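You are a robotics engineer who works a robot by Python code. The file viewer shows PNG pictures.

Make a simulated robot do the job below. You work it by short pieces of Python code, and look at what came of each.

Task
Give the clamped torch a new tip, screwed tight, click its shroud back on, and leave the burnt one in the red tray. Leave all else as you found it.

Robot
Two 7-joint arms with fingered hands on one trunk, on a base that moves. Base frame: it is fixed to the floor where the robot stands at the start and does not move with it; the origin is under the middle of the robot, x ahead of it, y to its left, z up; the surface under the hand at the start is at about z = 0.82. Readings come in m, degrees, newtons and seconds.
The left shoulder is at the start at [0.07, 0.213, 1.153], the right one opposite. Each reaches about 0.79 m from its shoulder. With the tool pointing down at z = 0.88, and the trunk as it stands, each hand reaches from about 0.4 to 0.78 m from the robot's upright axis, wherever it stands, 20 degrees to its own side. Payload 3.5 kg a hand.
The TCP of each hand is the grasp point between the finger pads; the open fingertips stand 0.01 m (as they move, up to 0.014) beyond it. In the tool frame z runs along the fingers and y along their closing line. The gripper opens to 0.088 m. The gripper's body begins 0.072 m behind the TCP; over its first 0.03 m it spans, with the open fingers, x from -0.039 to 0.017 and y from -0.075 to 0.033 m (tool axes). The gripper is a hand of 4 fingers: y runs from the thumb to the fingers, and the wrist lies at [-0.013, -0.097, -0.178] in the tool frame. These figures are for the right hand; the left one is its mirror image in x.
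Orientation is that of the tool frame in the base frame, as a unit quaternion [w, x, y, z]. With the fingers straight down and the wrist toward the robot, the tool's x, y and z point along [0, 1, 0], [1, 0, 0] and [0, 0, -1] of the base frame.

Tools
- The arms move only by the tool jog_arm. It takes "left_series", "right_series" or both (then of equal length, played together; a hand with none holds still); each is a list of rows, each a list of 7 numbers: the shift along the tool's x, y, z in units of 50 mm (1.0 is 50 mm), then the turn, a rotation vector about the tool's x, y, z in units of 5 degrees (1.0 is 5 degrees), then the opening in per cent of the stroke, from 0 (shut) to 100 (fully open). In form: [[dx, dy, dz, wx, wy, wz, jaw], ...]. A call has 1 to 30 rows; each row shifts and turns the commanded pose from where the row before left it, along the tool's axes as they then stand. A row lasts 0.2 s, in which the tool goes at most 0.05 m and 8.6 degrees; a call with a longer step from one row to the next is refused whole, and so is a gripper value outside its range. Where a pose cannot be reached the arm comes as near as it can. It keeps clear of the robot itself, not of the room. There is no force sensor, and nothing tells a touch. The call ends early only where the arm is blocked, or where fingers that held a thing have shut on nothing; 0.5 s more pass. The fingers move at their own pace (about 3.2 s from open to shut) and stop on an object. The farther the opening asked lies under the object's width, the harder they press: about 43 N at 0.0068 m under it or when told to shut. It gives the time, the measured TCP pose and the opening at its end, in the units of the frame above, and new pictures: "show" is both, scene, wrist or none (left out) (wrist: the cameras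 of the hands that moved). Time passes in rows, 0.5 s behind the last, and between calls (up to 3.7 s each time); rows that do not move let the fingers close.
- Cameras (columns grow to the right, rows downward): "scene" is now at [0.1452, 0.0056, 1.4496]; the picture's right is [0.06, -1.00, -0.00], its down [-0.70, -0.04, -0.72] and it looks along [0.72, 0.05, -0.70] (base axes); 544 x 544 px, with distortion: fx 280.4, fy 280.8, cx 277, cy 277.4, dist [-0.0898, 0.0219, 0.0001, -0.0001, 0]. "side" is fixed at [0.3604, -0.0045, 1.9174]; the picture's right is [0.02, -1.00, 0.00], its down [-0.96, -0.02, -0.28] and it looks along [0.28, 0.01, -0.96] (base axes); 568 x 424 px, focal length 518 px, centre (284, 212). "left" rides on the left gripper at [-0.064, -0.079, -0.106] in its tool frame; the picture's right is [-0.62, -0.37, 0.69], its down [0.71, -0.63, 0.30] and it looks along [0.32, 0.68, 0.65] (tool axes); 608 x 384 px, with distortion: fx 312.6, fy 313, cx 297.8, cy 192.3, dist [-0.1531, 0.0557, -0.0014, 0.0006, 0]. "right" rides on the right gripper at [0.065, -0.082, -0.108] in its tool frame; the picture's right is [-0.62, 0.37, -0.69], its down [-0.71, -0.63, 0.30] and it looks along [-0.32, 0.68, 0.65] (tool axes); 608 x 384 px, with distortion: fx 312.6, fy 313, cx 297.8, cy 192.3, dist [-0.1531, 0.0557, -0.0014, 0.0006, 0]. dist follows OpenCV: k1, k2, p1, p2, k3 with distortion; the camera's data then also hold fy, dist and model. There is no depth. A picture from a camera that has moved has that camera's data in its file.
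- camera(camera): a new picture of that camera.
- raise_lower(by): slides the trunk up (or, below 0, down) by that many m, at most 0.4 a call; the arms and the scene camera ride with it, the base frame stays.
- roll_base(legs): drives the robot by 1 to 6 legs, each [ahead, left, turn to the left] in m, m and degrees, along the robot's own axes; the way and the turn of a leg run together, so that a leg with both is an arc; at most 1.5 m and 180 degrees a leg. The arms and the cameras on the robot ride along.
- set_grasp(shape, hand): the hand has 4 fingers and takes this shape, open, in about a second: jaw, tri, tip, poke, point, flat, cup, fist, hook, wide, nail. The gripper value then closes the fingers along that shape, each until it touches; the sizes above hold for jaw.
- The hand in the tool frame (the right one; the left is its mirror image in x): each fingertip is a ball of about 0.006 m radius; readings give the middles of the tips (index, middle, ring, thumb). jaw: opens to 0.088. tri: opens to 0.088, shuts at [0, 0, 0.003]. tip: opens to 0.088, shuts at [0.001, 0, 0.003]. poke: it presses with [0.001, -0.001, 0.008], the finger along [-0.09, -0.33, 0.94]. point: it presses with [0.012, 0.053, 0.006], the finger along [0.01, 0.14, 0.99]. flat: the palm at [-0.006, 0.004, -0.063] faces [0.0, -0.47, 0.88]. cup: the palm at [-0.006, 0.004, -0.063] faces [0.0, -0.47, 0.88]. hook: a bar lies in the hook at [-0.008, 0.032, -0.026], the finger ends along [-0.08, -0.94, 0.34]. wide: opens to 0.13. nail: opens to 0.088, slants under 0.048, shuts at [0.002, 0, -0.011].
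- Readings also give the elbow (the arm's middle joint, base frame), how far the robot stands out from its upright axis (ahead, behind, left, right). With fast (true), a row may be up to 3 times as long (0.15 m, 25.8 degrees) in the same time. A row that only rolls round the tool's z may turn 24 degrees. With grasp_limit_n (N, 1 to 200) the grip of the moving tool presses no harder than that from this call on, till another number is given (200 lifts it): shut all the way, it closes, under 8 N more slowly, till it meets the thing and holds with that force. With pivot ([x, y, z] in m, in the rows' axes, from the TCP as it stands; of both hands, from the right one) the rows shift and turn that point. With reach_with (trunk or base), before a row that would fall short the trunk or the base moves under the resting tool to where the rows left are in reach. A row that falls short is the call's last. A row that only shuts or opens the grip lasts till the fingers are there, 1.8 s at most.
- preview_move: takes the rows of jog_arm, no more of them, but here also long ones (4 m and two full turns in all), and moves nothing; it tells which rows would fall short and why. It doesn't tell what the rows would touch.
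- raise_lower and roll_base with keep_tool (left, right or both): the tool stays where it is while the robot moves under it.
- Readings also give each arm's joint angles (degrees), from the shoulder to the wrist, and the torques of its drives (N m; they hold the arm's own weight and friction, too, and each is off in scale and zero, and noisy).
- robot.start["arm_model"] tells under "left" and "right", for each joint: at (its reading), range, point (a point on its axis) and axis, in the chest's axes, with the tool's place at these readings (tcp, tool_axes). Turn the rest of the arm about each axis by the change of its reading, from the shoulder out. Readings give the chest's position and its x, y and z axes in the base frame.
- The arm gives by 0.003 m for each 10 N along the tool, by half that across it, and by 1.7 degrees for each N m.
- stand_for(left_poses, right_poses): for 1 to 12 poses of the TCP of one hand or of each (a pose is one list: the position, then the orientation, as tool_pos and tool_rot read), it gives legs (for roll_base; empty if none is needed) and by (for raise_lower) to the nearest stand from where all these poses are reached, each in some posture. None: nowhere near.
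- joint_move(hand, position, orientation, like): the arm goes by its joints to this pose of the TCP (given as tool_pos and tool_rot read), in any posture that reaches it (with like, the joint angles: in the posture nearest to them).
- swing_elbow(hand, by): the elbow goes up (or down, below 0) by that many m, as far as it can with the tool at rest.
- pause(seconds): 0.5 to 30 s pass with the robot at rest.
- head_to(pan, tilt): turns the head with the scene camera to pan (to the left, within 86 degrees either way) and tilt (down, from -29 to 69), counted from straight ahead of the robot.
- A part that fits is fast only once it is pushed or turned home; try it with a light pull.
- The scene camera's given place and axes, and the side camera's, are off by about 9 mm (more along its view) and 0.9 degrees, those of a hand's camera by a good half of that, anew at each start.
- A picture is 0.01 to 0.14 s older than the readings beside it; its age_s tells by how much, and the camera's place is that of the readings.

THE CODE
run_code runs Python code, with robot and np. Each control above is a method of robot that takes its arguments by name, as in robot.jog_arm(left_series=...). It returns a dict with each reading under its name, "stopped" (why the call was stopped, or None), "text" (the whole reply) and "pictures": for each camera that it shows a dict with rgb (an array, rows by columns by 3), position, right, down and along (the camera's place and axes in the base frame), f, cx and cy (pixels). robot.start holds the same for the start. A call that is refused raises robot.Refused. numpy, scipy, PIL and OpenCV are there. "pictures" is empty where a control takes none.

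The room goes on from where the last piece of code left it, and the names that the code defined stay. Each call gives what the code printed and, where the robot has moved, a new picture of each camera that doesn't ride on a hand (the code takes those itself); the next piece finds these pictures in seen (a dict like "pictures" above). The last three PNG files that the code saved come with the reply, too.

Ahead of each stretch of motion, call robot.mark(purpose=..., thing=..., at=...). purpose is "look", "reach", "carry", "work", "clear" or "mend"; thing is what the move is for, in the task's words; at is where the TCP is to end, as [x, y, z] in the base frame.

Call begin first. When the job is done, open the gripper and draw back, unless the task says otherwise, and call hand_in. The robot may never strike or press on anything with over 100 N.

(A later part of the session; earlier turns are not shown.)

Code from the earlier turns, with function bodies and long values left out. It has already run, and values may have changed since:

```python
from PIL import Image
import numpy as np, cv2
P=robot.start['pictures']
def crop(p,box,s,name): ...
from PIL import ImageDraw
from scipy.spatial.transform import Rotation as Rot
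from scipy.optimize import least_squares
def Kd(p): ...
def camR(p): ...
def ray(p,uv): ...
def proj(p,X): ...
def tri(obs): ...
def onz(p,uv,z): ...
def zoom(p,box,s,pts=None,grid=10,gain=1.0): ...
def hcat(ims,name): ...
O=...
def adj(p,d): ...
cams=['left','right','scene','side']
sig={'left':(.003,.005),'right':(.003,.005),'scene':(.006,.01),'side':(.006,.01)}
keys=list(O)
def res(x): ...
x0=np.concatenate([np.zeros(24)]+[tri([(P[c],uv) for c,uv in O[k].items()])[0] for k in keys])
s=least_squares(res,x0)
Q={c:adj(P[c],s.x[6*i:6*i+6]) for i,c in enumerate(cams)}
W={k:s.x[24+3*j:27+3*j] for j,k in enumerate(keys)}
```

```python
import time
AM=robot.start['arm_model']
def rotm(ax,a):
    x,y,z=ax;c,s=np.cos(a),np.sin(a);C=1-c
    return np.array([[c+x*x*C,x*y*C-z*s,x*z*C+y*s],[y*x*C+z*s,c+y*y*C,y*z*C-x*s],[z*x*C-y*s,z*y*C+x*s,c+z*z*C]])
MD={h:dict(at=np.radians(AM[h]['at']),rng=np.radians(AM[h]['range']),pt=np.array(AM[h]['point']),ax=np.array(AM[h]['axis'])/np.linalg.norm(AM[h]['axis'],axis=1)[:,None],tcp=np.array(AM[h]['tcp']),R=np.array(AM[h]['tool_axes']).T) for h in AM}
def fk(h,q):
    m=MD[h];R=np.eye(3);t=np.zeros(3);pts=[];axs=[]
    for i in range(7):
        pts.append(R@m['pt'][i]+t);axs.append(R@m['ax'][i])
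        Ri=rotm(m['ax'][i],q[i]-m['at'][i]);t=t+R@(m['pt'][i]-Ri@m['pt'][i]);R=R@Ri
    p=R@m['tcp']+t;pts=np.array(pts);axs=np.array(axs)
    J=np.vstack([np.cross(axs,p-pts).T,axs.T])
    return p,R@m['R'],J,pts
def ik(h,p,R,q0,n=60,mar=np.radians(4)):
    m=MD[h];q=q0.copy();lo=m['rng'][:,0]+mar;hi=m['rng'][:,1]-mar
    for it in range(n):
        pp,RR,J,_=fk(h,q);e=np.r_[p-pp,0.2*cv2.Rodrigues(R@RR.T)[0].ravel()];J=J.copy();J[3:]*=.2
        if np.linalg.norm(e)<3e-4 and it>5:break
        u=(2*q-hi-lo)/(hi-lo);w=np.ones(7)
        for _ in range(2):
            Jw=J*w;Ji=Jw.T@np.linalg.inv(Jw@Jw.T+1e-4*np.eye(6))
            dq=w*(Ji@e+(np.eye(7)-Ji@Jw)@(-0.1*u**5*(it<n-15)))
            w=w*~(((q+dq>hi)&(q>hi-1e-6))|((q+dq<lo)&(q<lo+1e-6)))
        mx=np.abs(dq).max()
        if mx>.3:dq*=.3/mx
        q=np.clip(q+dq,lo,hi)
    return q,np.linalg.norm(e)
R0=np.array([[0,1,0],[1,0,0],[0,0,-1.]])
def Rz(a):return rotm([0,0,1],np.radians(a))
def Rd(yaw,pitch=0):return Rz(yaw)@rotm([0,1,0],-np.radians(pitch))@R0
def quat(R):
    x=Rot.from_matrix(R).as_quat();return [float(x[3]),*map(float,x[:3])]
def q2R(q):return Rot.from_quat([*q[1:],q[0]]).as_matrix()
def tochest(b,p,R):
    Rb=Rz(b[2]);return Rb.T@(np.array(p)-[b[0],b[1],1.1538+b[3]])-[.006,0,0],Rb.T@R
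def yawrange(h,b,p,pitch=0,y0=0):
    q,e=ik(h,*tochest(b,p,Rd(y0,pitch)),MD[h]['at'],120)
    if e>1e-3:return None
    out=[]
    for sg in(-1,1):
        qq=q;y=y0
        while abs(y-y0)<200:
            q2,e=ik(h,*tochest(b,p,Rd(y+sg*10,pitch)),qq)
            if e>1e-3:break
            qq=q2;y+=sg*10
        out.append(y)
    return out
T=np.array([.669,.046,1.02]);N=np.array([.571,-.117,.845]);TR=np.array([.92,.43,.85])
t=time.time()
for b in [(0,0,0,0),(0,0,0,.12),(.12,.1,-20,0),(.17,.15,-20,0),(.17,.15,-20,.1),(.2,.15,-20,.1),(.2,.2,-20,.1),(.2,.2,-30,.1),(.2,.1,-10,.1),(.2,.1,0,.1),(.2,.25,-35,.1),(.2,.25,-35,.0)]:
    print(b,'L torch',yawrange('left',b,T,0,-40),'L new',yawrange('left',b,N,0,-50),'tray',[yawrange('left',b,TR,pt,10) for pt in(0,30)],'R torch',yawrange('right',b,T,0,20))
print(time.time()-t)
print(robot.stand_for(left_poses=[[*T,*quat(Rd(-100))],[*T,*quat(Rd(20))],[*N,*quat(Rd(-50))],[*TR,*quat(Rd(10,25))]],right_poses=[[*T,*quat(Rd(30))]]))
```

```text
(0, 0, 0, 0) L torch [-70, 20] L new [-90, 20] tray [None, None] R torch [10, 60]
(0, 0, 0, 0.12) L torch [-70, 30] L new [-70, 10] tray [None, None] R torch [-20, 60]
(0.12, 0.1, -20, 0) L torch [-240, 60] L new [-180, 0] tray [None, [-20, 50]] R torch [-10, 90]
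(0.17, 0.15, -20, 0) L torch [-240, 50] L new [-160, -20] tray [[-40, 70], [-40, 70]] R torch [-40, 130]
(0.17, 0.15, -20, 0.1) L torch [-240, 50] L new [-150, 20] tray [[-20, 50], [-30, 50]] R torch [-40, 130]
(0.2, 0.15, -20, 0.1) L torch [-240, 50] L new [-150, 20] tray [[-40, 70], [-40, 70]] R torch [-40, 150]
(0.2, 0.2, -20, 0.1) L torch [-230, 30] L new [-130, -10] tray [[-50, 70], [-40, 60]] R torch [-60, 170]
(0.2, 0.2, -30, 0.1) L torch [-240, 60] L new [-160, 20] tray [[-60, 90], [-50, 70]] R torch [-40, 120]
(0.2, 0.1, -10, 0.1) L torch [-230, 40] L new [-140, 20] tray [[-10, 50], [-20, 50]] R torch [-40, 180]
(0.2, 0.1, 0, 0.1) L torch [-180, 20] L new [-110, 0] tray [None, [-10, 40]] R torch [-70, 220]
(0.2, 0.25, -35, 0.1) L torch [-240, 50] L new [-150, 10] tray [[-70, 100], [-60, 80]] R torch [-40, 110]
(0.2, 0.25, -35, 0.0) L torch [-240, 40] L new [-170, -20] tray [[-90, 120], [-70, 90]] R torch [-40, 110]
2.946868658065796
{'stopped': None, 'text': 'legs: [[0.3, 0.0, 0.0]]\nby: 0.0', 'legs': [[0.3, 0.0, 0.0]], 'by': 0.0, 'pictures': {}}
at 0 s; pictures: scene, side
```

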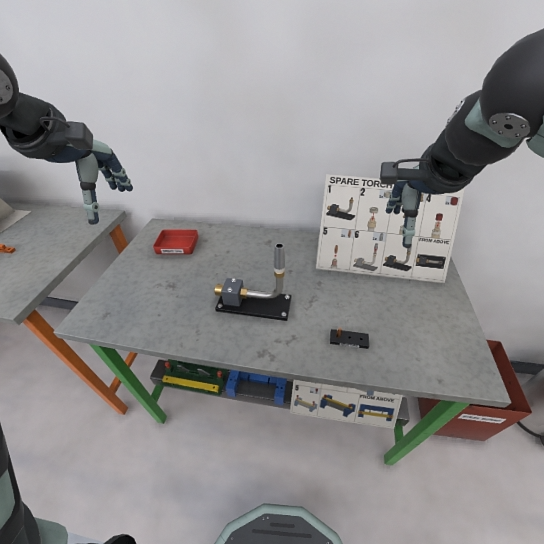

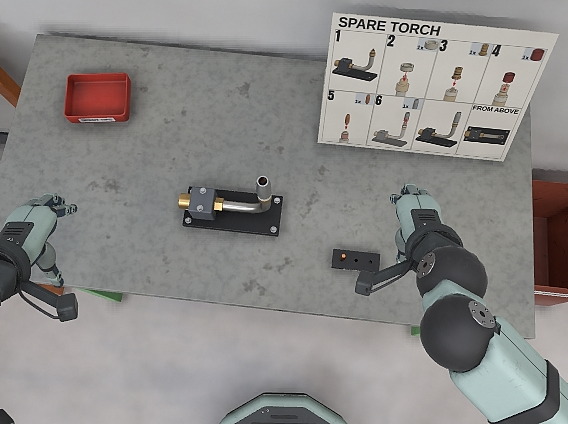

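```python
for uv in [(163,421),(125,413),(388,464)]:print('leg foot',onz(Q['scene'],uv,0).round(3))
for uv in [(55,333),(18,320),(510,402),(125,211)]:print('table corner',onz(Q['scene'],uv,0.815).round(3))
print('shelf front',[onz(Q['scene'],(290,408),z).round(3) for z in(.2,.3,.4)])
for b in [(.17,.15,-20,0),(.17,.15,-20,.08),(.18,.16,-24,0)]:
    print(b);q=MD['left']['at']
    for y in range(30,-200,-30):
        q,e=ik('left',*tochest(b,T,Rd(y)),q,100);J=fk('left',q)[2].copy();J[3:]*=.2
        print(y,np.degrees(q).round(0),round(e,4),fk('left',q)[3][3].round(2),np.linalg.svd(J)[1][-1].round(3))
    for p,R in((N,Rd(-60)),(TR,Rd(10,15))):
        q,e=ik('left',*tochest(b,p,R),MD['left']['at'],100);print(p,np.degrees(q).round(0),round(e,4),fk('left',q)[3][3].round(2))
    for y in (20,50,80):
        q,e=ik('right',*tochest(b,T+[0,0,.08],Rd(y)),MD['right']['at'],100);print('R',y,np.degrees(q).round(0),round(e,4),fk('right',q)[3][3].round(2))
```

```text
leg foot [0.564 0.618 0.   ]
leg foot [0.582 0.829 0.   ]
leg foot [ 0.447 -0.463  0.   ]
table corner [0.523 0.672 0.815]
table corner [0.556 0.821 0.815]
table corner [ 0.408 -0.509  0.815]
table corner [1.169 0.767 0.815]
shelf front [array([ 0.604, -0.007,  0.2  ]), array([ 0.567, -0.005,  0.3  ]), array([ 0.53 , -0.004,  0.4  ])]
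(0.17, 0.15, -20, 0)
30 [147. -18.  35.  98.  52. -31.  55.] 0.0001 [0.24 0.1  0.22] 0.081
0 [148.  -5.  38. 110.  44.  -9.  32.] 0.0 [0.24 0.17 0.24] 0.094
-30 [147.  10.  37. 116.  31.   1.  -2.] 0.0 [0.25 0.25 0.23] 0.097
-60 [143.  21.  34. 112.  17.  -7. -39.] 0.0 [0.25 0.31 0.21] 0.097
-90 [138.  24.  33. 102.   7. -28. -68.] 0.0 [0.27 0.32 0.19] 0.093
-120 [131.  20.  32.  87.  -2. -53. -89.] 0.0 [0.3  0.3  0.17] 0.086
-150 [ 125.   11.   30.   71.  -11.  -76. -106.] 0.0 [0.32 0.26 0.15] 0.074
-180 [ 118.    2.   27.   57.  -22.  -97. -119.] 0.0 [0.34 0.21 0.12] 0.06
[ 0.571 -0.117  0.845] [118. -17.  36.  96.  15.  14. -17.] 0.0001 [0.32 0.11 0.11]
[0.92 0.43 0.85] [102.  10. -41.  74. -17.  21.  31.] 0.0002 [0.35 0.28 0.04]
R 20 [131.   9.  72.  91.  50. -13. -37.] 0.0 [ 0.3  -0.23  0.19]
R 50 [126.  12.  70.  83.  40. -30. -68.] 0.0 [ 0.31 -0.25  0.17]
R 80 [124.   5.  64.  67.  34. -56. -95.] 0.0 [ 0.32 -0.21  0.16]
(0.17, 0.15, -20, 0.08)
30 [133. -19.  35.  98.  55. -20.  60.] 0.0001 [0.28 0.1  0.17] 0.083
0 [136.  -7.  37. 110.  46.   2.  36.] 0.0 [0.29 0.16 0.19] 0.095
-30 [135.   7.  34. 116.  29.  13.  -2.] 0.0 [0.29 0.23 0.19] 0.09
-60 [133.  18.  29. 113.  10.   4. -42.] 0.0 [0.29 0.29 0.18] 0.097
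-90 [129.  21.  27. 102.  -1. -19. -71.] 0.0 [0.3  0.31 0.16] 0.093
-120 [123.  17.  26.  88.  -9. -45. -91.] 0.0 [0.32 0.28 0.14] 0.084
-150 [ 117.    8.   23.   71.  -17.  -69. -106.] 0.0 [0.34 0.25 0.11] 0.07
-180 [ 111.   -0.   20.   56.  -28.  -88. -119.] 0.0 [0.35 0.2  0.08] 0.056
[ 0.571 -0.117  0.845] [103. -18.  32.  87.  14.  19. -24.] 0.0002 [0.34 0.11 0.04]
[0.92 0.43 0.85] [ 89.  13. -35.  62. -10.  22.  33.] 0.0002 [ 0.35  0.3  -0.03]
R 20 [123.   9.  68.  96.  45.  -2. -36.] 0.0 [ 0.32 -0.23  0.15]
R 50 [118.  13.  67.  89.  35. -20. -69.] 0.0 [ 0.33 -0.25  0.13]
R 80 [116.   7.  62.  73.  30. -46. -96.] 0.0 [ 0.34 -0.22  0.12]
(0.18, 0.16, -24, 0)
30 [150. -19.  31. 103.  46. -32.  61.] 0.0003 [0.22 0.1  0.23] 0.085
0 [152.  -6.  35. 115.  42. -10.  37.] 0.0001 [0.23 0.17 0.25] 0.096
-30 [150.  10.  33. 120.  30.   2.   2.] 0.0 [0.23 0.25 0.24] 0.098
-60 [147.  23.  31. 117.  17.  -5. -36.] 0.0 [0.24 0.31 0.22] 0.099
-90 [141.  27.  30. 107.   7. -25. -66.] 0.0 [0.25 0.34 0.2 ] 0.096
-120 [135.  24.  29.  93.  -1. -49. -88.] 0.0 [0.28 0.32 0.18] 0.089
-150 [ 128.   15.   27.   79.  -10.  -72. -106.] 0.0 [0.31 0.28 0.16] 0.079
-180 [ 123.    6.   24.   65.  -22.  -91. -119.] 0.0 [0.33 0.23 0.14] 0.067
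[ 0.571 -0.117  0.845] [120. -18.  33.  99.  14.  16. -11.] 0.0003 [0.32 0.11 0.12]
[0.92 0.43 0.85] [104.  12. -43.  81. -17.  26.  29.] 0.0002 [0.35 0.29 0.05]
R 20 [131.   6.  73.  90.  49. -14. -39.] 0.0 [ 0.3  -0.22  0.19]
R 50 [126.   9.  71.  82.  39. -32. -69.] 0.0 [ 0.31 -0.23  0.17]
R 80 [124.   2.  65.  65.  33. -58. -95.] 0.0 [ 0.32 -0.2   0.16]
at 0 s; pictures: none, as the robot has not moved
```

```python
SH=[]  # all shots: dict(cam,pic,state)
def snap(cs=('left','right','scene','side'),tag=''):
    out={}
    for c in cs:
        r=robot.camera(camera=c);p=r['pictures'][c];p['cam']=c;p['st']=S;p['tag']=tag;p['id']=len(SH);SH.append(p);out[c]=p
    return out
S=robot.start
for c in cams:
    p=P[c];p['cam']=c;p['st']=S;p['tag']='start';p['id']=len(SH);SH.append(p)
robot.mark(purpose='reach',thing='shroud of the clamped torch',at=[0.61,-0.24,1.198])
S=robot.roll_base(legs=[[0.155,0.167,-24]])
print(S['text'])
P1=snap(tag='stand')
crop(P1['left'],(0,0,608,384),2,'a.png');crop(P1['right'],(0,0,608,384),2,'b.png')
```

```text
t: 2.3
left_tool_pos: [0.7572, 0.2043, 1.2475]
left_tool_rot: [-0.001, 0.835, 0.55, -0.001]
left_opening: 0.0875
left_shape: jaw
left_fingertips: [[-0.0051, 0.0493, 0.0016], [0.0086, 0.0505, 0.0029], [0.0235, 0.05, 0.0002], [-0.0004, -0.0499, 0.001]]
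left_joint angles: [160.7, -15.4, -53.2, 88.9, -63.8, -32.8, 19.4]
left_joint torques: [14.75, -1.98, -1.87, -4.03, 0.19, 0.07, -0.1]
left_elbow: [0.4121, 0.2055, 1.4207]
right_tool_pos: [0.6106, -0.2299, 1.1982]
right_tool_rot: [-0.001, 0.835, 0.55, -0.001]
right_opening: 0.088
right_shape: jaw
right_fingertips: [[0.0049, 0.0488, 0.0025], [-0.0092, 0.0491, 0.0031], [-0.0234, 0.0499, 0.0], [-0.0001, -0.0508, 0.0009]]
right_joint angles: [146.7, 27.1, 63.3, 88.6, 73.0, -17.8, -29.9]
right_joint torques: [12.12, -1.61, 4.92, -3.43, -0.31, 0.42, 0.02]
right_elbow: [0.2648, -0.2557, 1.3757]
trunk travel left (down, up): [-0.716, 0.124]
robot x, y, heading: [0.1814, 0.1281, -23.6]
stands out: [0.602, 0.265, 0.369, 0.399]
chest position: [0.1847, 0.1315, 1.153]
chest axes: [[0.9186, -0.3952, -0.0034], [0.3952, 0.9186, -0.0002], [0.0032, -0.0011, 1.0]]
head pan, tilt: [3.6, 44.0]
at 2 s; pictures: scene, side, a.png, b.png
```

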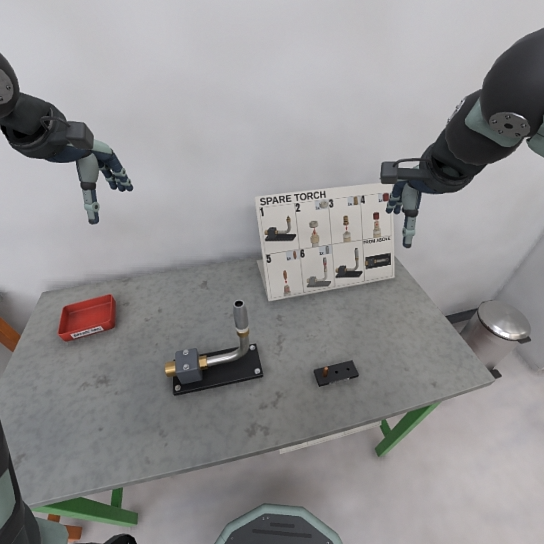

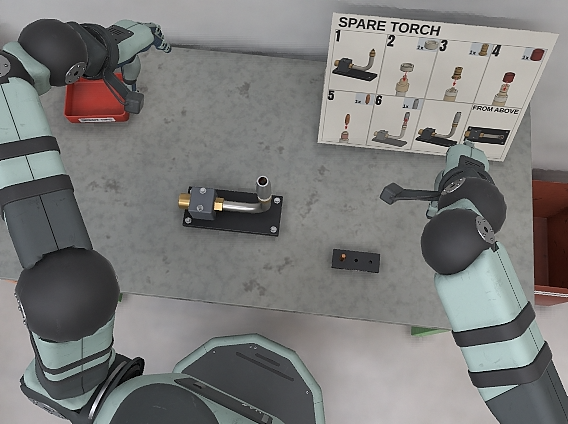

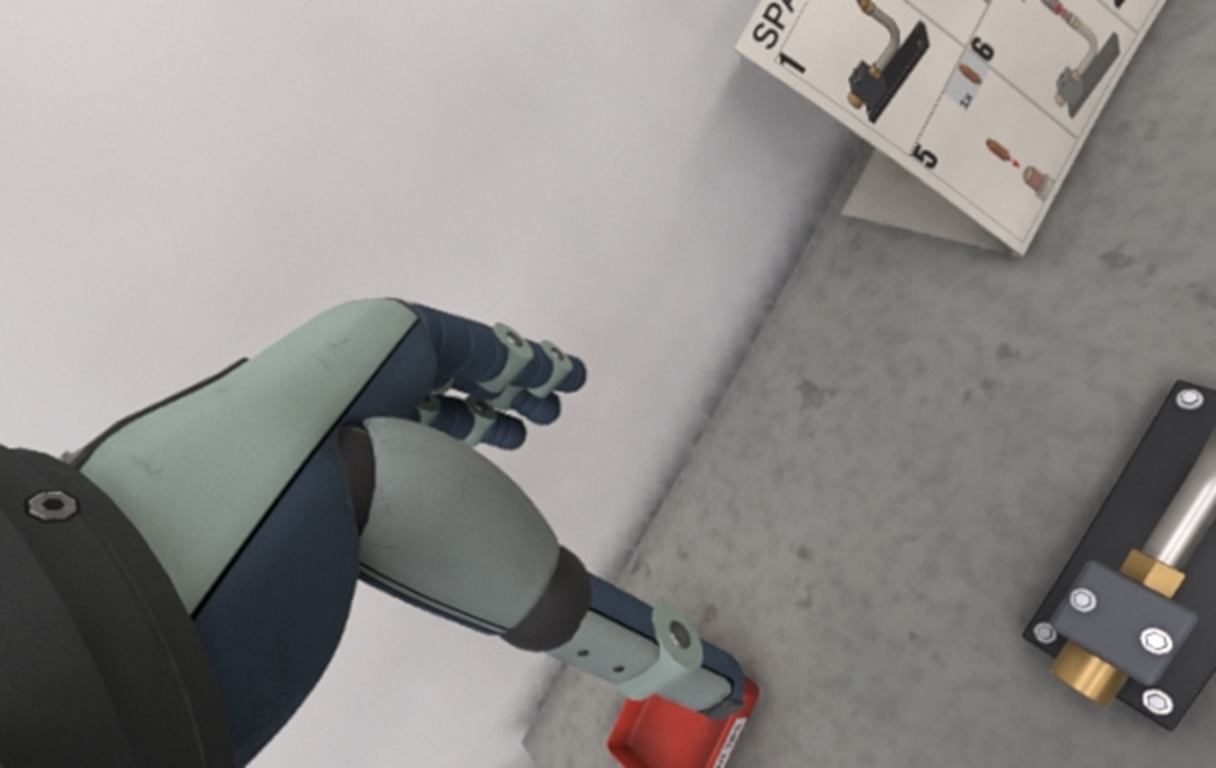

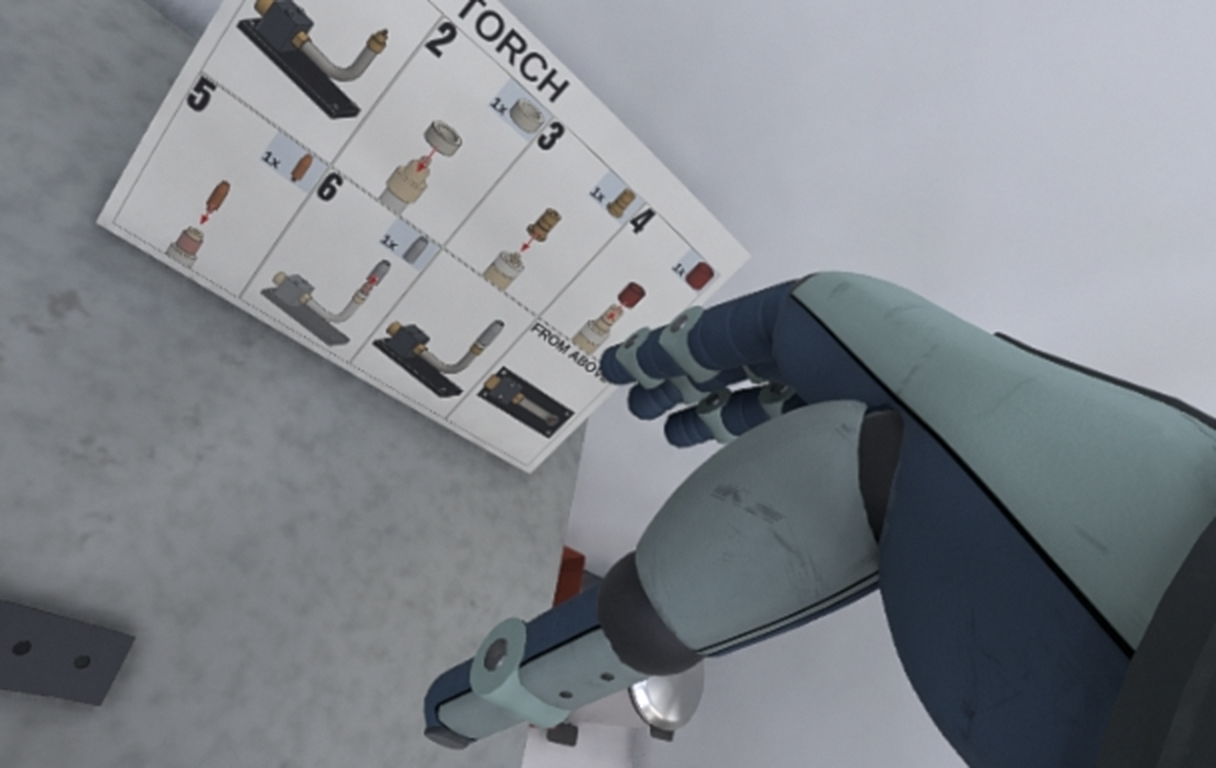

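```python
def tool(st,h):return np.array(st[h+'_tool_pos'],float),q2R(st[h+'_tool_rot'])
def tipsW(st,h):
    p,R=tool(st,h);return p+np.array(st[h+'_fingertips'])@R.T
print(S['left_tool_rot'],S['left_tool_pos'],{k:v for k,v in P1['left'].items() if k not in('rgb','st')})
for h in('left','right'):print(proj(P1[h],tipsW(S,h)))
hcat([zoom(P1['left'],(225,155,305,235),9,proj(P1['left'],tipsW(S,'left')),gain=1.5),zoom(P['left'],(320,300,400,380),9,proj(P1['left'],tipsW(S,'left')),gain=1.5)],'a.png')
hcat([zoom(P['right'],(290,155,370,235),9,proj(P1['right'],tipsW(S,'right')),gain=1.5),zoom(P1['right'],(195,310,275,384),9,proj(P1['right'],tipsW(S,'right')),gain=1.5)],'b.png')
hcat([zoom(P1['scene'],(70,150,150,230),9,proj(P1['scene'],tipsW(S,'left')),gain=1.5),zoom(P1['scene'],(370,180,450,260),9,proj(P1['scene'],tipsW(S,'right')),gain=1.5)],'c.png')
```

```text
[-0.001, 0.835, 0.55, -0.001] [0.7572, 0.2043, 1.2475] {'position': array([0.6601, 0.1779, 1.3506]), 'right': array([-0.5859, -0.4228, -0.6913]), 'down': array([-0.2973,  0.9058, -0.302 ]), 'along': array([ 0.7538,  0.0287, -0.6564]), 'f': 312.6, 'cx': 297.8, 'cy': 192.3, 'fy': 313.0, 'dist': array([-0.1531,  0.0557, -0.0014,  0.0006,  0.    ]), 'model': 'radial', 'age_s': 0.018, 'cam': 'left', 'tag': 'stand', 'id': 4}
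[[278.62642649 177.89297555]
 [265.43813618 194.69087298]
 [247.52412941 211.8615034 ]
 [360.25548537 351.46470789]]
[[312.62165116 183.1896829 ]
 [326.22380809 200.19886068]
 [344.02010558 214.23374779]
 [236.21330077 349.40718886]]
at 2 s; pictures: a.png, b.png, c.png
```

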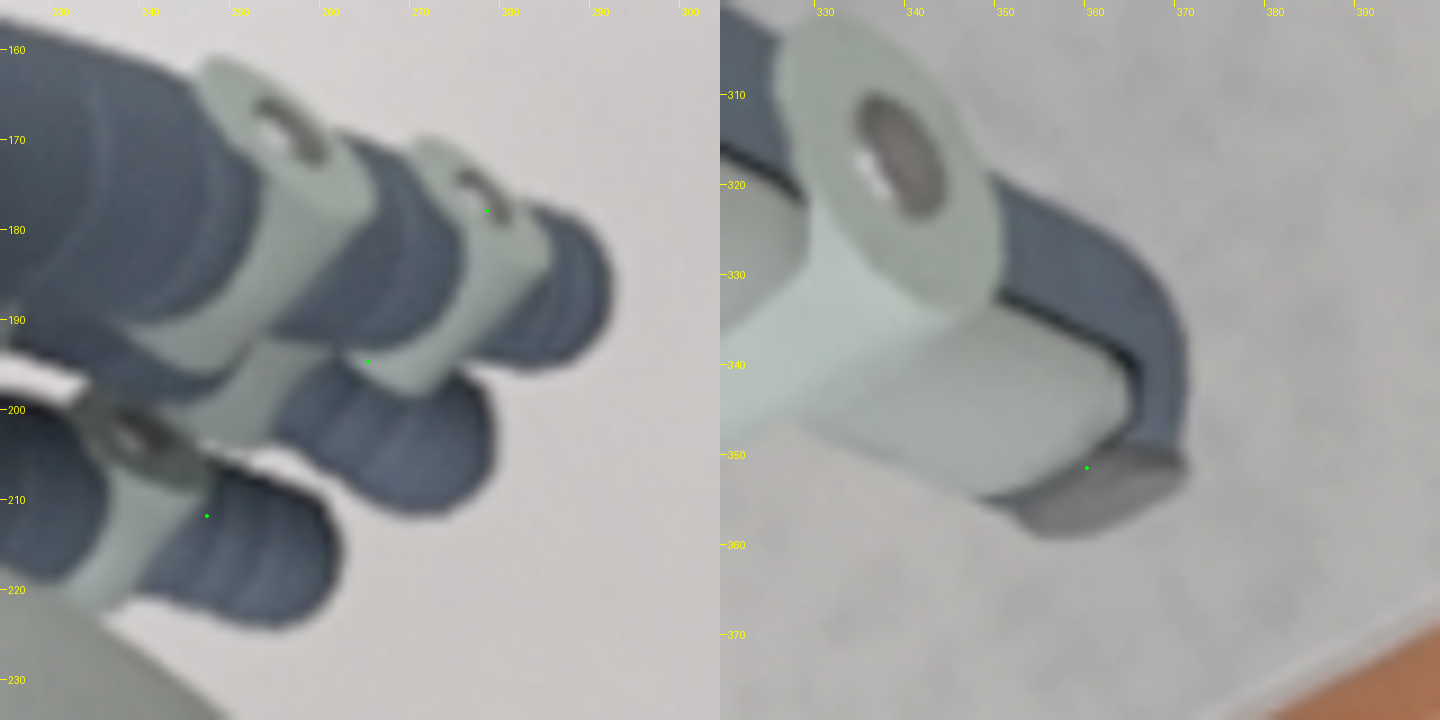

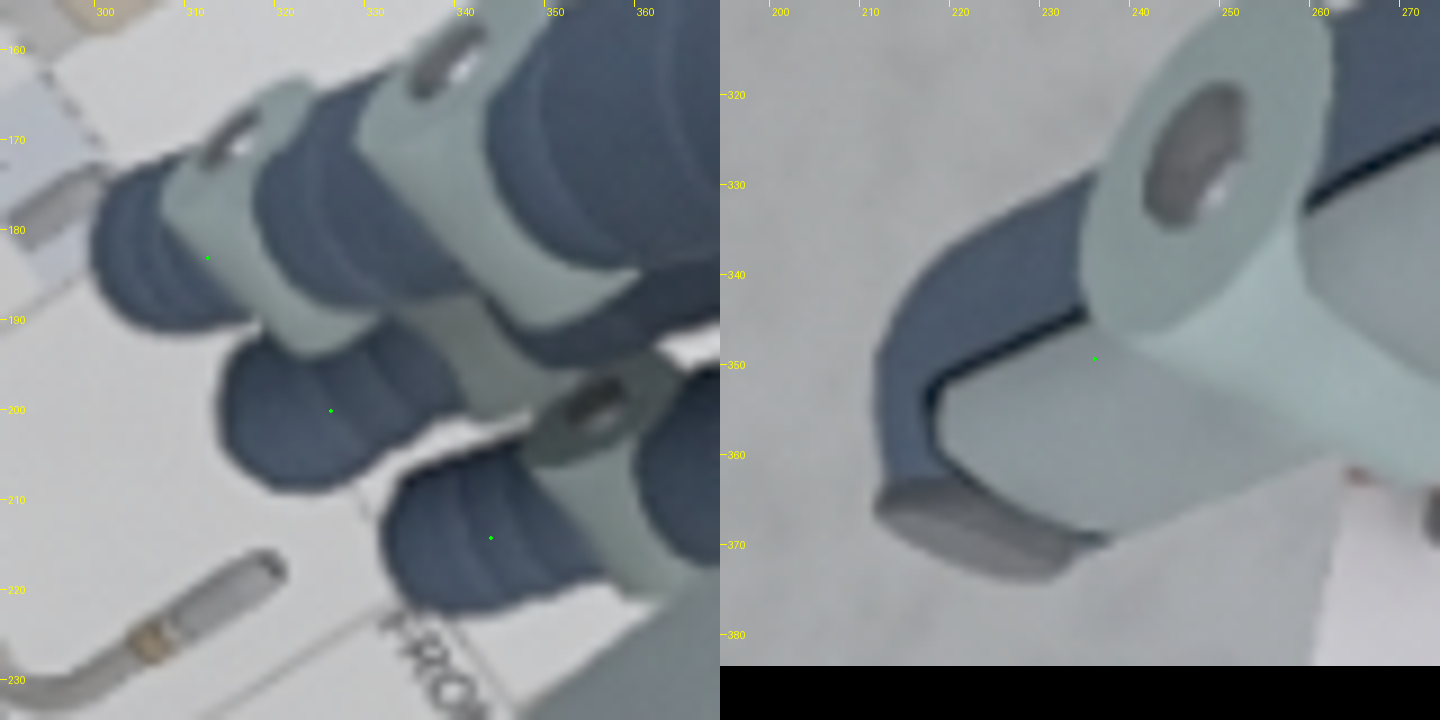

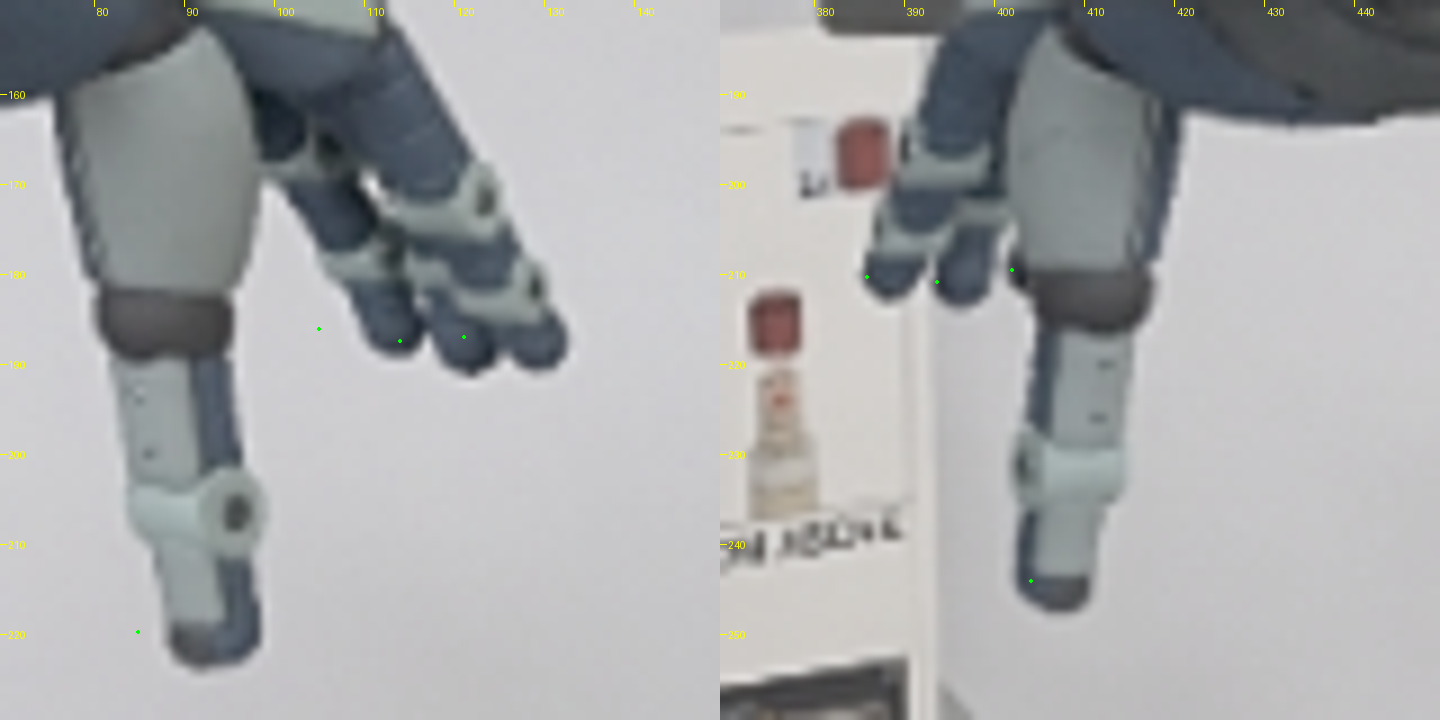

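```python
for p in SH:
    if p['cam'] in('left','right'):
        t,R=tool(p['st'],p['cam']);print(p['id'],p['cam'],(R.T@(p['position']-t)).round(4),np.degrees(Rot.from_matrix(R.T@camR(p)).as_rotvec()).round(2))
    if p['cam']=='scene':
        print(p['id'],p['position'],p['along'])
for i in range(3):
    r=robot.camera(camera='left');print(r['pictures']['left']['position'],r['pictures']['left']['along'])
print(r['text'])
zoom(P1['scene'],(155,290,275,400),8).save('a.png')
hcat([zoom(P1['left'],(505,185,608,370),6),zoom(P1['scene'],(305,350,365,395),10)],'b.png')
hcat([zoom(P1['right'],(0,290,80,360),8),zoom(P1['side'],(325,240,385,280),10)],'c.png')
```

```text
0 left [-0.0646 -0.0797 -0.1046] [ -44.97  -43.87 -128.45]
1 right [ 0.065  -0.0828 -0.1079] [-45.03  43.79 128.5 ]
2 [0.1452 0.0056 1.4496] [ 0.7153  0.0453 -0.6973]
4 left [-0.0627 -0.0791 -0.1028] [ -44.98  -43.63 -128.42]
5 right [ 0.0658 -0.0826 -0.1092] [-45.04  43.72 128.46]
6 [0.3169 0.0808 1.4495] [ 0.6746 -0.2411 -0.6977]
[0.6601 0.1779 1.3506] [ 0.7538  0.0287 -0.6564]
[0.6601 0.1779 1.3506] [ 0.7538  0.0287 -0.6564]
[0.6601 0.1779 1.3506] [ 0.7538  0.0287 -0.6564]
taken
at 2 s; pictures: a.png, b.png, c.png
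```

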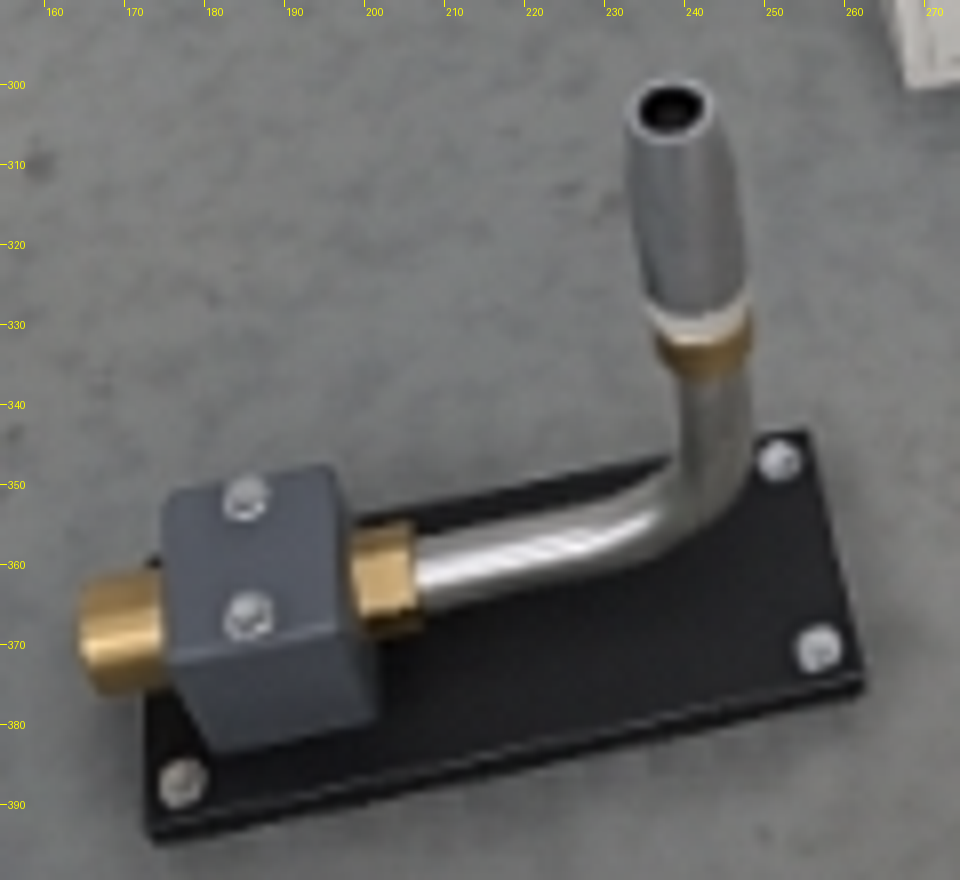

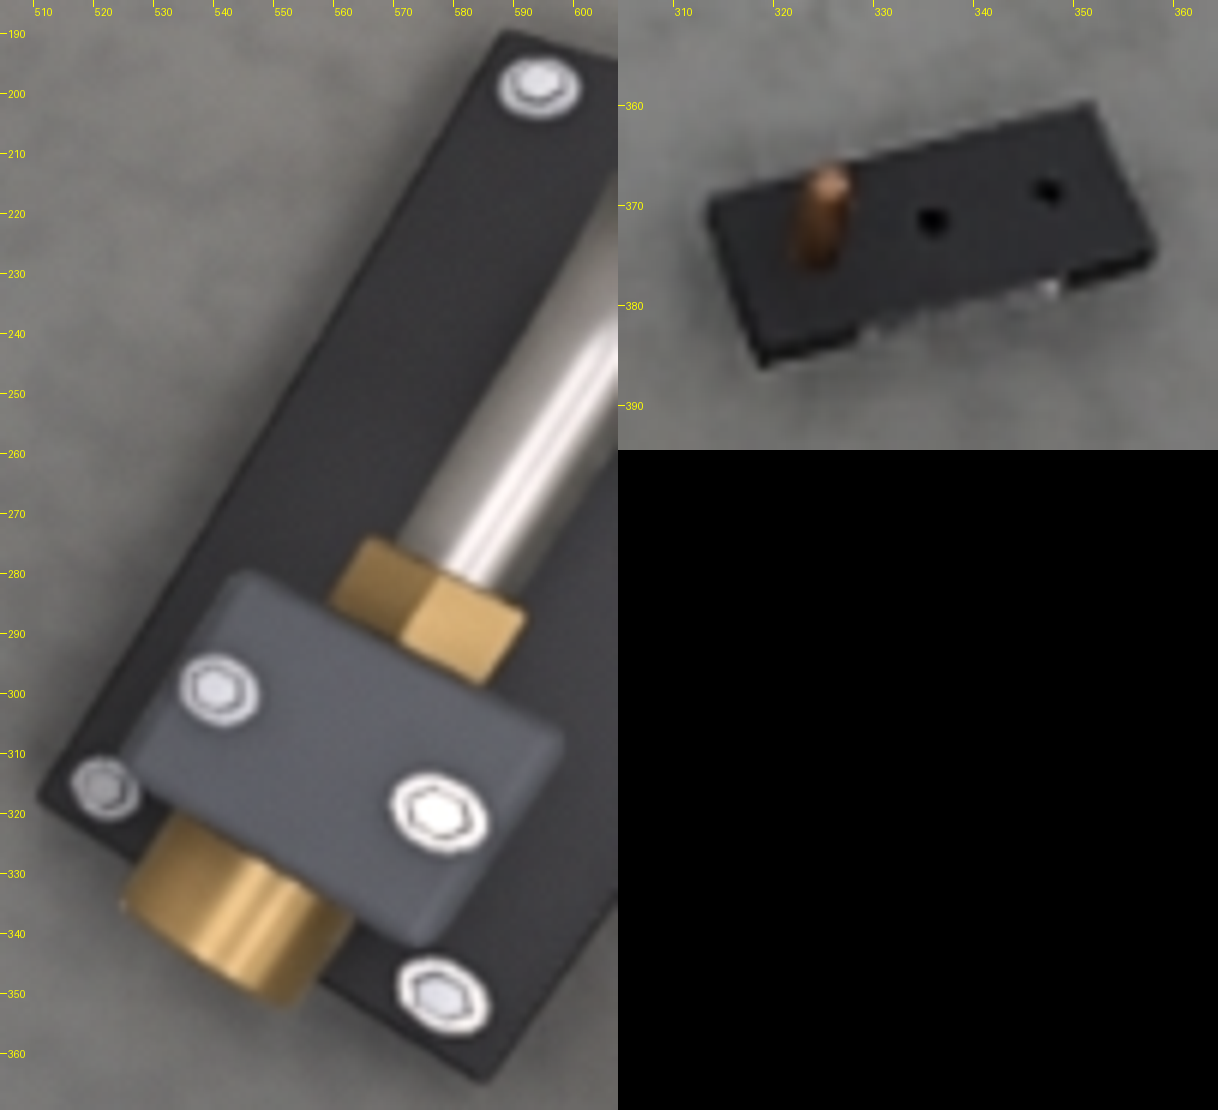

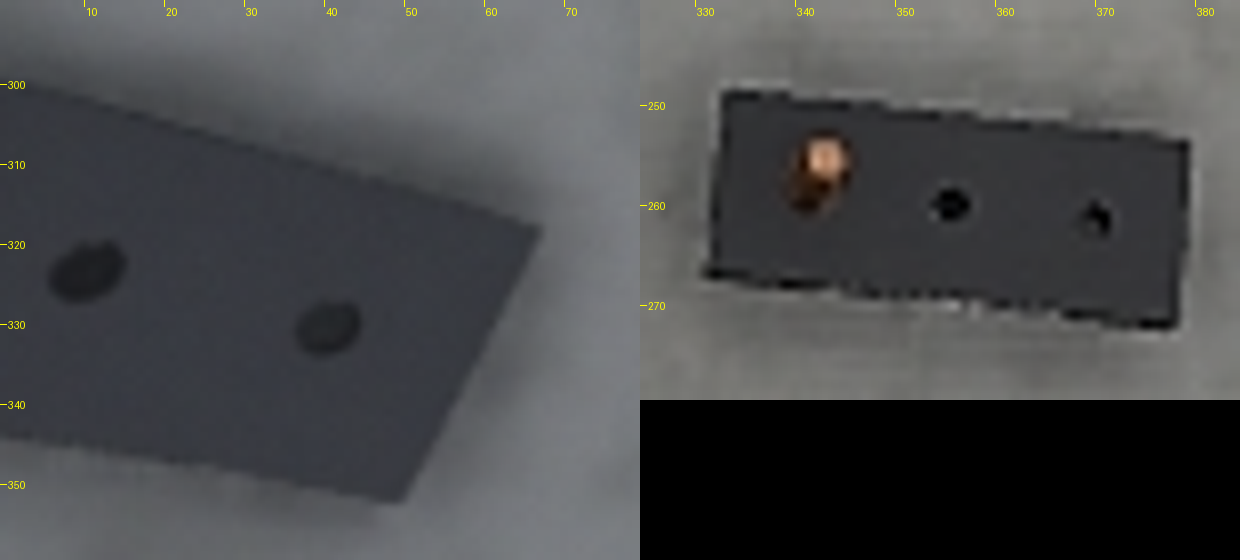

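```python
from scipy import ndimage as ndi
def rv(v):return cv2.Rodrigues(np.array(v,float))[0]
MOUNT={'left':(np.array([-.064,-.079,-.106]),rv(np.radians([-45,-43.75,-128.45]))),'right':(np.array([.065,-.082,-.108]),rv(np.radians([-45,43.75,128.45])))}
CAL={c:np.zeros(6) for c in cams};DS={};Z0=[0.812]
def toolA(p,ds=None):
    ds=DS.get(p['id'],np.zeros(6)) if ds is None else ds
    t,R=tool(p['st'],p['cam']);return t+ds[:3],rv(ds[3:])@R
def pose(p,cal=None,ds=None):
    c=p['cam'];cal=CAL[c] if cal is None else cal;ds=DS.get(p['id'],np.zeros(6)) if ds is None else ds
    if '_b' not in p: p['_b']=tool(p['st'],c) if c in MOUNT else (np.array(p['position']),camR(p))
    t,R=p['_b'];t=t+ds[:3];R=rv(ds[3:])@R
    if c in MOUNT: t=t+R@MOUNT[c][0];R=R@MOUNT[c][1]
    return t+R@cal[:3],R@rv(cal[3:])
def C(p):
    q=dict(p);t,R=pose(p);q['position']=t;q['right'],q['down'],q['along']=R.T;return q
def pj(p,tR,X):
    Xc=(np.atleast_2d(X)-tR[0])@tR[1];x=Xc[:,0]/Xc[:,2];y=Xc[:,1]/Xc[:,2]
    k1,k2,p1,p2,_=p.get('dist',np.zeros(5));r2=x*x+y*y;g=1+k1*r2+k2*r2*r2
    return np.c_[p['f']*(x*g+2*p1*x*y+p2*(r2+2*x*x))+p['cx'],p.get('fy',p['f'])*(y*g+p1*(r2+2*y*y)+2*p2*x*y)+p['cy']]
def und(p,uv):
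    K,d=Kd(p);x=cv2.undistortPointsIter(np.array(uv,float).reshape(-1,1,2),K,d,None,None,(3,100,1e-10))[:,0];return np.c_[x,np.ones(len(x))]
OB={k:{cams.index(c):uv for c,uv in o.items()} for k,o in O.items()}
def addob(i,**kw):
    for k,uv in kw.items():OB.setdefault(k,{})[i]=uv
addob(6,top=(238.4,303),sBR=(251.8,347),sFR=(256.8,370.5),sFL=(177.3,387.3),cB=(185.1,351.8),cF=(185.5,366.5),tip=(325.7,367.9),h2=(335.9,371.6),h3=(347.4,368.6),bBL=(268.1,300.5))
addob(4,sBR=(594.3,198.8),cB=(540.8,299.5),cF=(577.7,319.8),sFL=(578.2,350.3),bTL=(367,23),bBL=(511,127))
addob(5,h2=(10.5,323.5),h3=(40.5,330.5),bBL=(48,109.5))
FT=[] # shot, hand, finger, uv, sigma
for f,uv,sg in[(0,(283.2,186.5),.7),(1,(270.5,202.7),.7),(2,(253.7,215.7),.7),(3,(355.9,341.7),2.5)]:FT.append((4,'left',f,uv,sg))
for f,uv,sg in[(0,(309.3,182.1),.7),(1,(322.8,200.1),.7),(2,(340.8,213.9),.7),(3,(229.3,353.9),2.5)]:FT.append((5,'right',f,uv,sg))
for i in(2,6):
    for f,uv in[(0,(129.3,187.4)),(1,(121.7,187.9)),(2,(113.4,185.7)),(3,(93.4,219.3))]:FT.append((i,'left',f,uv,1.))
    for f,uv in[(0,(388.3,209.8)),(1,(396.2,210.6)),(3,(406.5,243.4))]:FT.append((i,'right',f,uv,1.))
USE=[0,1,2,3,4,5,6];TM={}
def BA(verbose=True):
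    ks=[k for k in OB if sum(i in USE for i in OB[k])>1]
    for k in ks:
        if k not in W:W[k]=tri([(C(SH[i]),uv) for i,uv in OB[k].items()])[0]
    n0=25;n1=n0+6*len(USE)
    x0=np.concatenate([CAL[c] for c in cams]+[Z0]+[DS.get(i,np.zeros(6)) for i in USE]+[W[k] for k in ks])
    per={i:([j for j,k in enumerate(ks) if i in OB[k]],np.array([OB[k][i] for k in ks if i in OB[k]])) for i in USE}
    ftw=[tipsW(SH[i]['st'],h)[f] for i,h,f,uv,sg in FT]
    def rob(r):return np.sign(r)*np.sqrt(2*4*np.log1p(r*r/8))
    def res(x,parts=False):
        cal={c:x[6*i:6*i+6] for i,c in enumerate(cams)};r1=[];r2=[];r3=[];r4=[];ps={}
        for c in cams:
            a,b=(.003,.006) if c in MOUNT else (.007,.011);r1+=[cal[c][:3]/a,cal[c][3:]/b]
        X=x[n1:].reshape(-1,3)
        for j,i in enumerate(USE):
            p=SH[i];ds=x[n0+6*j:n0+6*j+6];ps[i]=pose(p,cal[p['cam']],ds)
            a,b=(.0003,.0015) if p['cam'] in MOUNT else (.001,.002);r1+=[ds[:3]/a,ds[3:]/b]
            if len(per[i][0]):r2.append((pj(p,ps[i],X[per[i][0]])-per[i][1]).ravel()/.5)
        for (i,h,f,uv,sg),Xw in zip(FT,ftw):
            p=SH[i];tR=pose(p,cal[h],np.zeros(6)) if p['cam']==h else ps[i]
            r3.append((pj(p,tR,Xw)[0]-uv)/sg)
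        for (a,b),(ua,ub,sg) in TM.items():
            va=ua@ps[a][1].T;vb=ub@ps[b][1].T
            Xa=ps[a][0]+va*((x[24]-ps[a][0][2])/va[:,2:]);Xb=ps[b][0]+vb*((x[24]-ps[b][0][2])/vb[:,2:])
            r4.append(((Xa-Xb)[:,:2]/sg).ravel())
        rr=[np.concatenate(r) if r else np.zeros(1) for r in(r1,r2,r3,r4)]
        if parts:return rr
        return np.concatenate([rr[0],rob(rr[1]),rob(rr[2]),rob(rr[3])])
    s=least_squares(res,x0,x_scale=1e-3,max_nfev=25);x=s.x
    cov=np.linalg.inv(s.jac.T@s.jac);sd=np.sqrt(np.diag(cov))
    for i,c in enumerate(cams):CAL[c]=x[6*i:6*i+6]
    Z0[0]=x[24]
    for j,i in enumerate(USE):DS[i]=x[n0+6*j:n0+6*j+6]
    for j,k in enumerate(ks):W[k]=x[n1+3*j:n1+3*j+3]
    if verbose:
        print('rms',[(len(r),round(float(np.sqrt((r*r).mean())),2)) for r in res(x,True)],'z0',round(Z0[0],4))
        for i,c in enumerate(cams):print(c,(CAL[c][:3]*1e3).round(1),np.degrees(CAL[c][3:]).round(2),(sd[6*i:6*i+3]*1e3).round(1))
        for j,k in enumerate(ks):print(k,W[k].round(4),(sd[n1+3*j:n1+3*j+3]*1e3).round(1))
        print('ft',res(x,True)[2].round(1))
RES=.0015;gx=np.arange(.42,1.1,RES);gy=np.arange(-.5,.66,RES);GX,GY=np.meshgrid(gx,gy,indexing='ij')
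def ortho(p):
    tR=pose(p);X=np.c_[GX.ravel(),GY.ravel(),np.full(GX.size,Z0[0])]
    Xc=(X-tR[0])@tR[1];ok=(Xc[:,2]>0.03)&(np.hypot(Xc[:,0],Xc[:,1])<1.5*Xc[:,2])
    uv=pj(p,tR,X);uv[~ok]=-99;uv=uv.reshape(*GX.shape,2).astype(np.float32)
    im=cv2.remap(p['rgb'].astype(np.float32),uv[...,0],uv[...,1],cv2.INTER_LINEAR,borderValue=0)
    g=np.log(im.mean(2)+1);hp=ndi.gaussian_filter(g,1.3)-ndi.gaussian_filter(g,7)
    sat=(im.max(2)-im.min(2))/(im.mean(2)+1)
    bad=(im.mean(2)<70)|(np.abs(hp)>.2)|(ndi.gaussian_filter(sat,1.5)>.16)|(GX<.475+GY*.097)|((GX>.80)&(GY<-.03))
    return hp.astype(np.float32),ndi.binary_dilation(bad,iterations=5)
def match(pairs,h=18,sr=7,thr=.72):
    oc={}
    for a,b in pairs:
        for i in(a,b):
            if i not in oc:oc[i]=ortho(SH[i])
        (A,ma),(B,mb)=oc[a],oc[b];m=ma|mb;Xa=[];Xb=[]
        for i in range(h+sr,len(gx)-h-sr,24):
            for j in range(h+sr,len(gy)-h-sr,24):
                if m[i-h:i+h+1,j-h:j+h+1].any():continue
                c=cv2.matchTemplate(B[i-h-sr:i+h+sr+1,j-h-sr:j+h+sr+1],A[i-h:i+h+1,j-h:j+h+1],cv2.TM_CCOEFF_NORMED)
                u,v=np.unravel_index(c.argmax(),c.shape)
                if c[u,v]<thr or u in(0,2*sr) or v in(0,2*sr):continue
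                du=.5*(c[u-1,v]-c[u+1,v])/(c[u-1,v]-2*c[u,v]+c[u+1,v]);dv=.5*(c[u,v-1]-c[u,v+1])/(c[u,v-1]-2*c[u,v]+c[u,v+1])
                Xa.append([gx[i],gy[j],Z0[0]]);Xb.append([gx[i]+(u+du-sr)*RES,gy[j]+(v+dv-sr)*RES,Z0[0]])
        if len(Xa)>2:
            Xa=np.array(Xa);Xb=np.array(Xb)
            TM[(a,b)]=(und(SH[a],pj(SH[a],pose(SH[a]),Xa)),und(SH[b],pj(SH[b],pose(SH[b]),Xb)),.0009)
            print((a,b),len(Xa),((Xb-Xa).mean(0)*1e3).round(1)[:2],((Xb-Xa).std(0)*1e3).round(1)[:2],end='; ')
    print()
t=time.time();BA();print(time.time()-t)
match([(a,b) for a in USE for b in USE if a<b]);BA();print(time.time()-t)
for i in USE:print(i,(DS[i][:3]*1e3).round(1),np.degrees(DS[i][3:]).round(2))
```

```text
Traceback (most recent call last):
  File "code10", line 104, in <module>
    t=time.time();BA();print(time.time()-t)
                  ~~^^
  File "code10", line 65, in BA
    cov=np.linalg.inv(s.jac.T@s.jac);sd=np.sqrt(np.diag(cov))
numpy.linalg.LinAlgError: Singular matrix
at 2 s; pictures: none, as the robot has not moved
```

```python
_inv=np.linalg.inv
np.linalg.inv=lambda A:np.linalg.pinv(A)
try: BA()
finally: np.linalg.inv=_inv
t=time.time()
match([(a,b) for a in USE for b in USE if a<b]);BA();print(time.time()-t)
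for i in USE:print(i,(DS[i][:3]*1e3).round(1),np.degrees(DS[i][3:]).round(2))
```

```text
code10:65: RuntimeWarning: invalid value encountered in sqrt
  cov=np.linalg.inv(s.jac.T@s.jac);sd=np.sqrt(np.diag(cov))
rms [(66, 0.7), (108, 0.32), (44, 0.61), (1, 0.0)] z0 0.6857
left [ -1.6  -1.  -12.6] [0.38 0.45 0.17] [0.7 0.8 1.2]
right [1.  0.9 2.6] [0.35 0.48 0.27] [0.6 0.6 1. ]
scene [-5.   2.9 -8.2] [ 0.01 -0.31 -0.09] [2.2 1.7 1.1]
side [-0.1  2.4 -4.7] [-0.41 -0.17  0.41] [4.1 4.3 2.8]
top [0.6677 0.0432 1.0417] [1.3 0.6 1.5]
sFR [0.6322 0.0285 0.8276] [1.5 0.8 2.8]
sBR [0.6981 0.0217 0.8281] [1.6 0.9 2.8]
sFL [0.6495 0.2152 0.8301] [1.7 1.1 2.7]
cB [0.699  0.1771 0.8876] [1.6 0.9 2.4]
cF [0.6606 0.1806 0.8882] [1.5 0.9 2.3]
tip [ 0.5692 -0.1196  0.8592] [1.5 0.9 3.3]
h2 [ 0.5652 -0.1497  0.8285] [1.2 0.9 2.7]
h3 [ 0.5622 -0.1797  0.8285] [1.2 1.  2.8]
bTL [ 0.9941 -0.0846  1.0798] [2.6 1.3 2. ]
bBL [ 0.8428 -0.069   0.8177] [2.2 1.1 3.3]
ft [-0.5 -0.3 -0.  -1.5  0.1  2.5  1.   0.2 -0.6  0.5  0.1 -0.4  0.5  0.3
  0.2 -0.  -0.7 -0.2 -0.  -0.3 -0.6  0.5  0.8 -0.1  0.1  0.2 -0.1  0.
 -0.1 -0.3 -0.7 -0.5 -0.1 -0.7 -0.6  0.2  0.7 -0.5  0.2  0.3 -0.1  0.1
 -0.  -0.2]
(3, 4) 9 [-2.2 -4.8] [4.1 3.2]; 
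rms [(66, 0.71), (108, 0.32), (44, 0.61), (18, 0.64)] z0 0.8089
left [ -1.8  -0.7 -12.5] [0.45 0.49 0.16] [0.7 0.7 1.2]
right [1.  1.  2.6] [0.37 0.48 0.28] [0.6 0.6 1. ]
scene [-5.2  3.2 -8.1] [ 0.05 -0.3  -0.09] [2.2 1.7 1.1]
side [ 2.1  3.  -4.6] [-0.38 -0.28  0.39] [3.5 3.8 2.6]
top [0.6676 0.0431 1.042 ] [1.3 0.6 1.5]
sFR [0.6321 0.0284 0.8282] [1.5 0.8 2.8]
sBR [0.6979 0.0216 0.829 ] [1.6 0.9 2.6]
sFL [0.6495 0.2149 0.8306] [1.7 1.  2.6]
cB [0.6989 0.1769 0.8881] [1.6 0.9 2.3]
cF [0.6606 0.1804 0.8887] [1.5 0.9 2.2]
tip [ 0.5692 -0.1196  0.8596] [1.5 0.9 3.3]
h2 [ 0.5652 -0.1496  0.8289] [1.2 0.9 2.7]
h3 [ 0.5622 -0.1797  0.8289] [1.2 1.  2.7]
bTL [ 0.9936 -0.0846  1.0802] [2.4 1.2 1.9]
bBL [ 0.8422 -0.069   0.8188] [2.2 1.1 3. ]
ft [-0.5 -0.4 -0.  -1.6  0.1  2.5  1.1  0.2 -0.7  0.5  0.1 -0.4  0.5  0.3
  0.2 -0.  -0.7 -0.2 -0.1 -0.3 -0.6  0.5  0.8 -0.1  0.1  0.2 -0.1  0.
 -0.1 -0.3 -0.8 -0.5 -0.1 -0.6 -0.6  0.2  0.7 -0.6  0.2  0.4 -0.1  0.1
  0.  -0.2]
2.360826015472412
0 [-0.  -0.1  0.1] [-0.06 -0.01 -0.03]
1 [0.1 0.1 0.1] [ 0.04 -0.05  0.01]
2 [-0.1  0.1 -0.1] [0.03 0.02 0.  ]
3 [-0.1 -0.   0.1] [ 0.01  0.01 -0.01]
4 [-0.   0.1  0. ] [ 0.04  0.01 -0.01]
5 [ 0.  -0.  -0.1] [-0.03  0.02 -0.01]
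6 [-0.  -0.   0.2] [-0.03 -0.01  0.01]
at 2 s; pictures: none, as the robot has not moved
```

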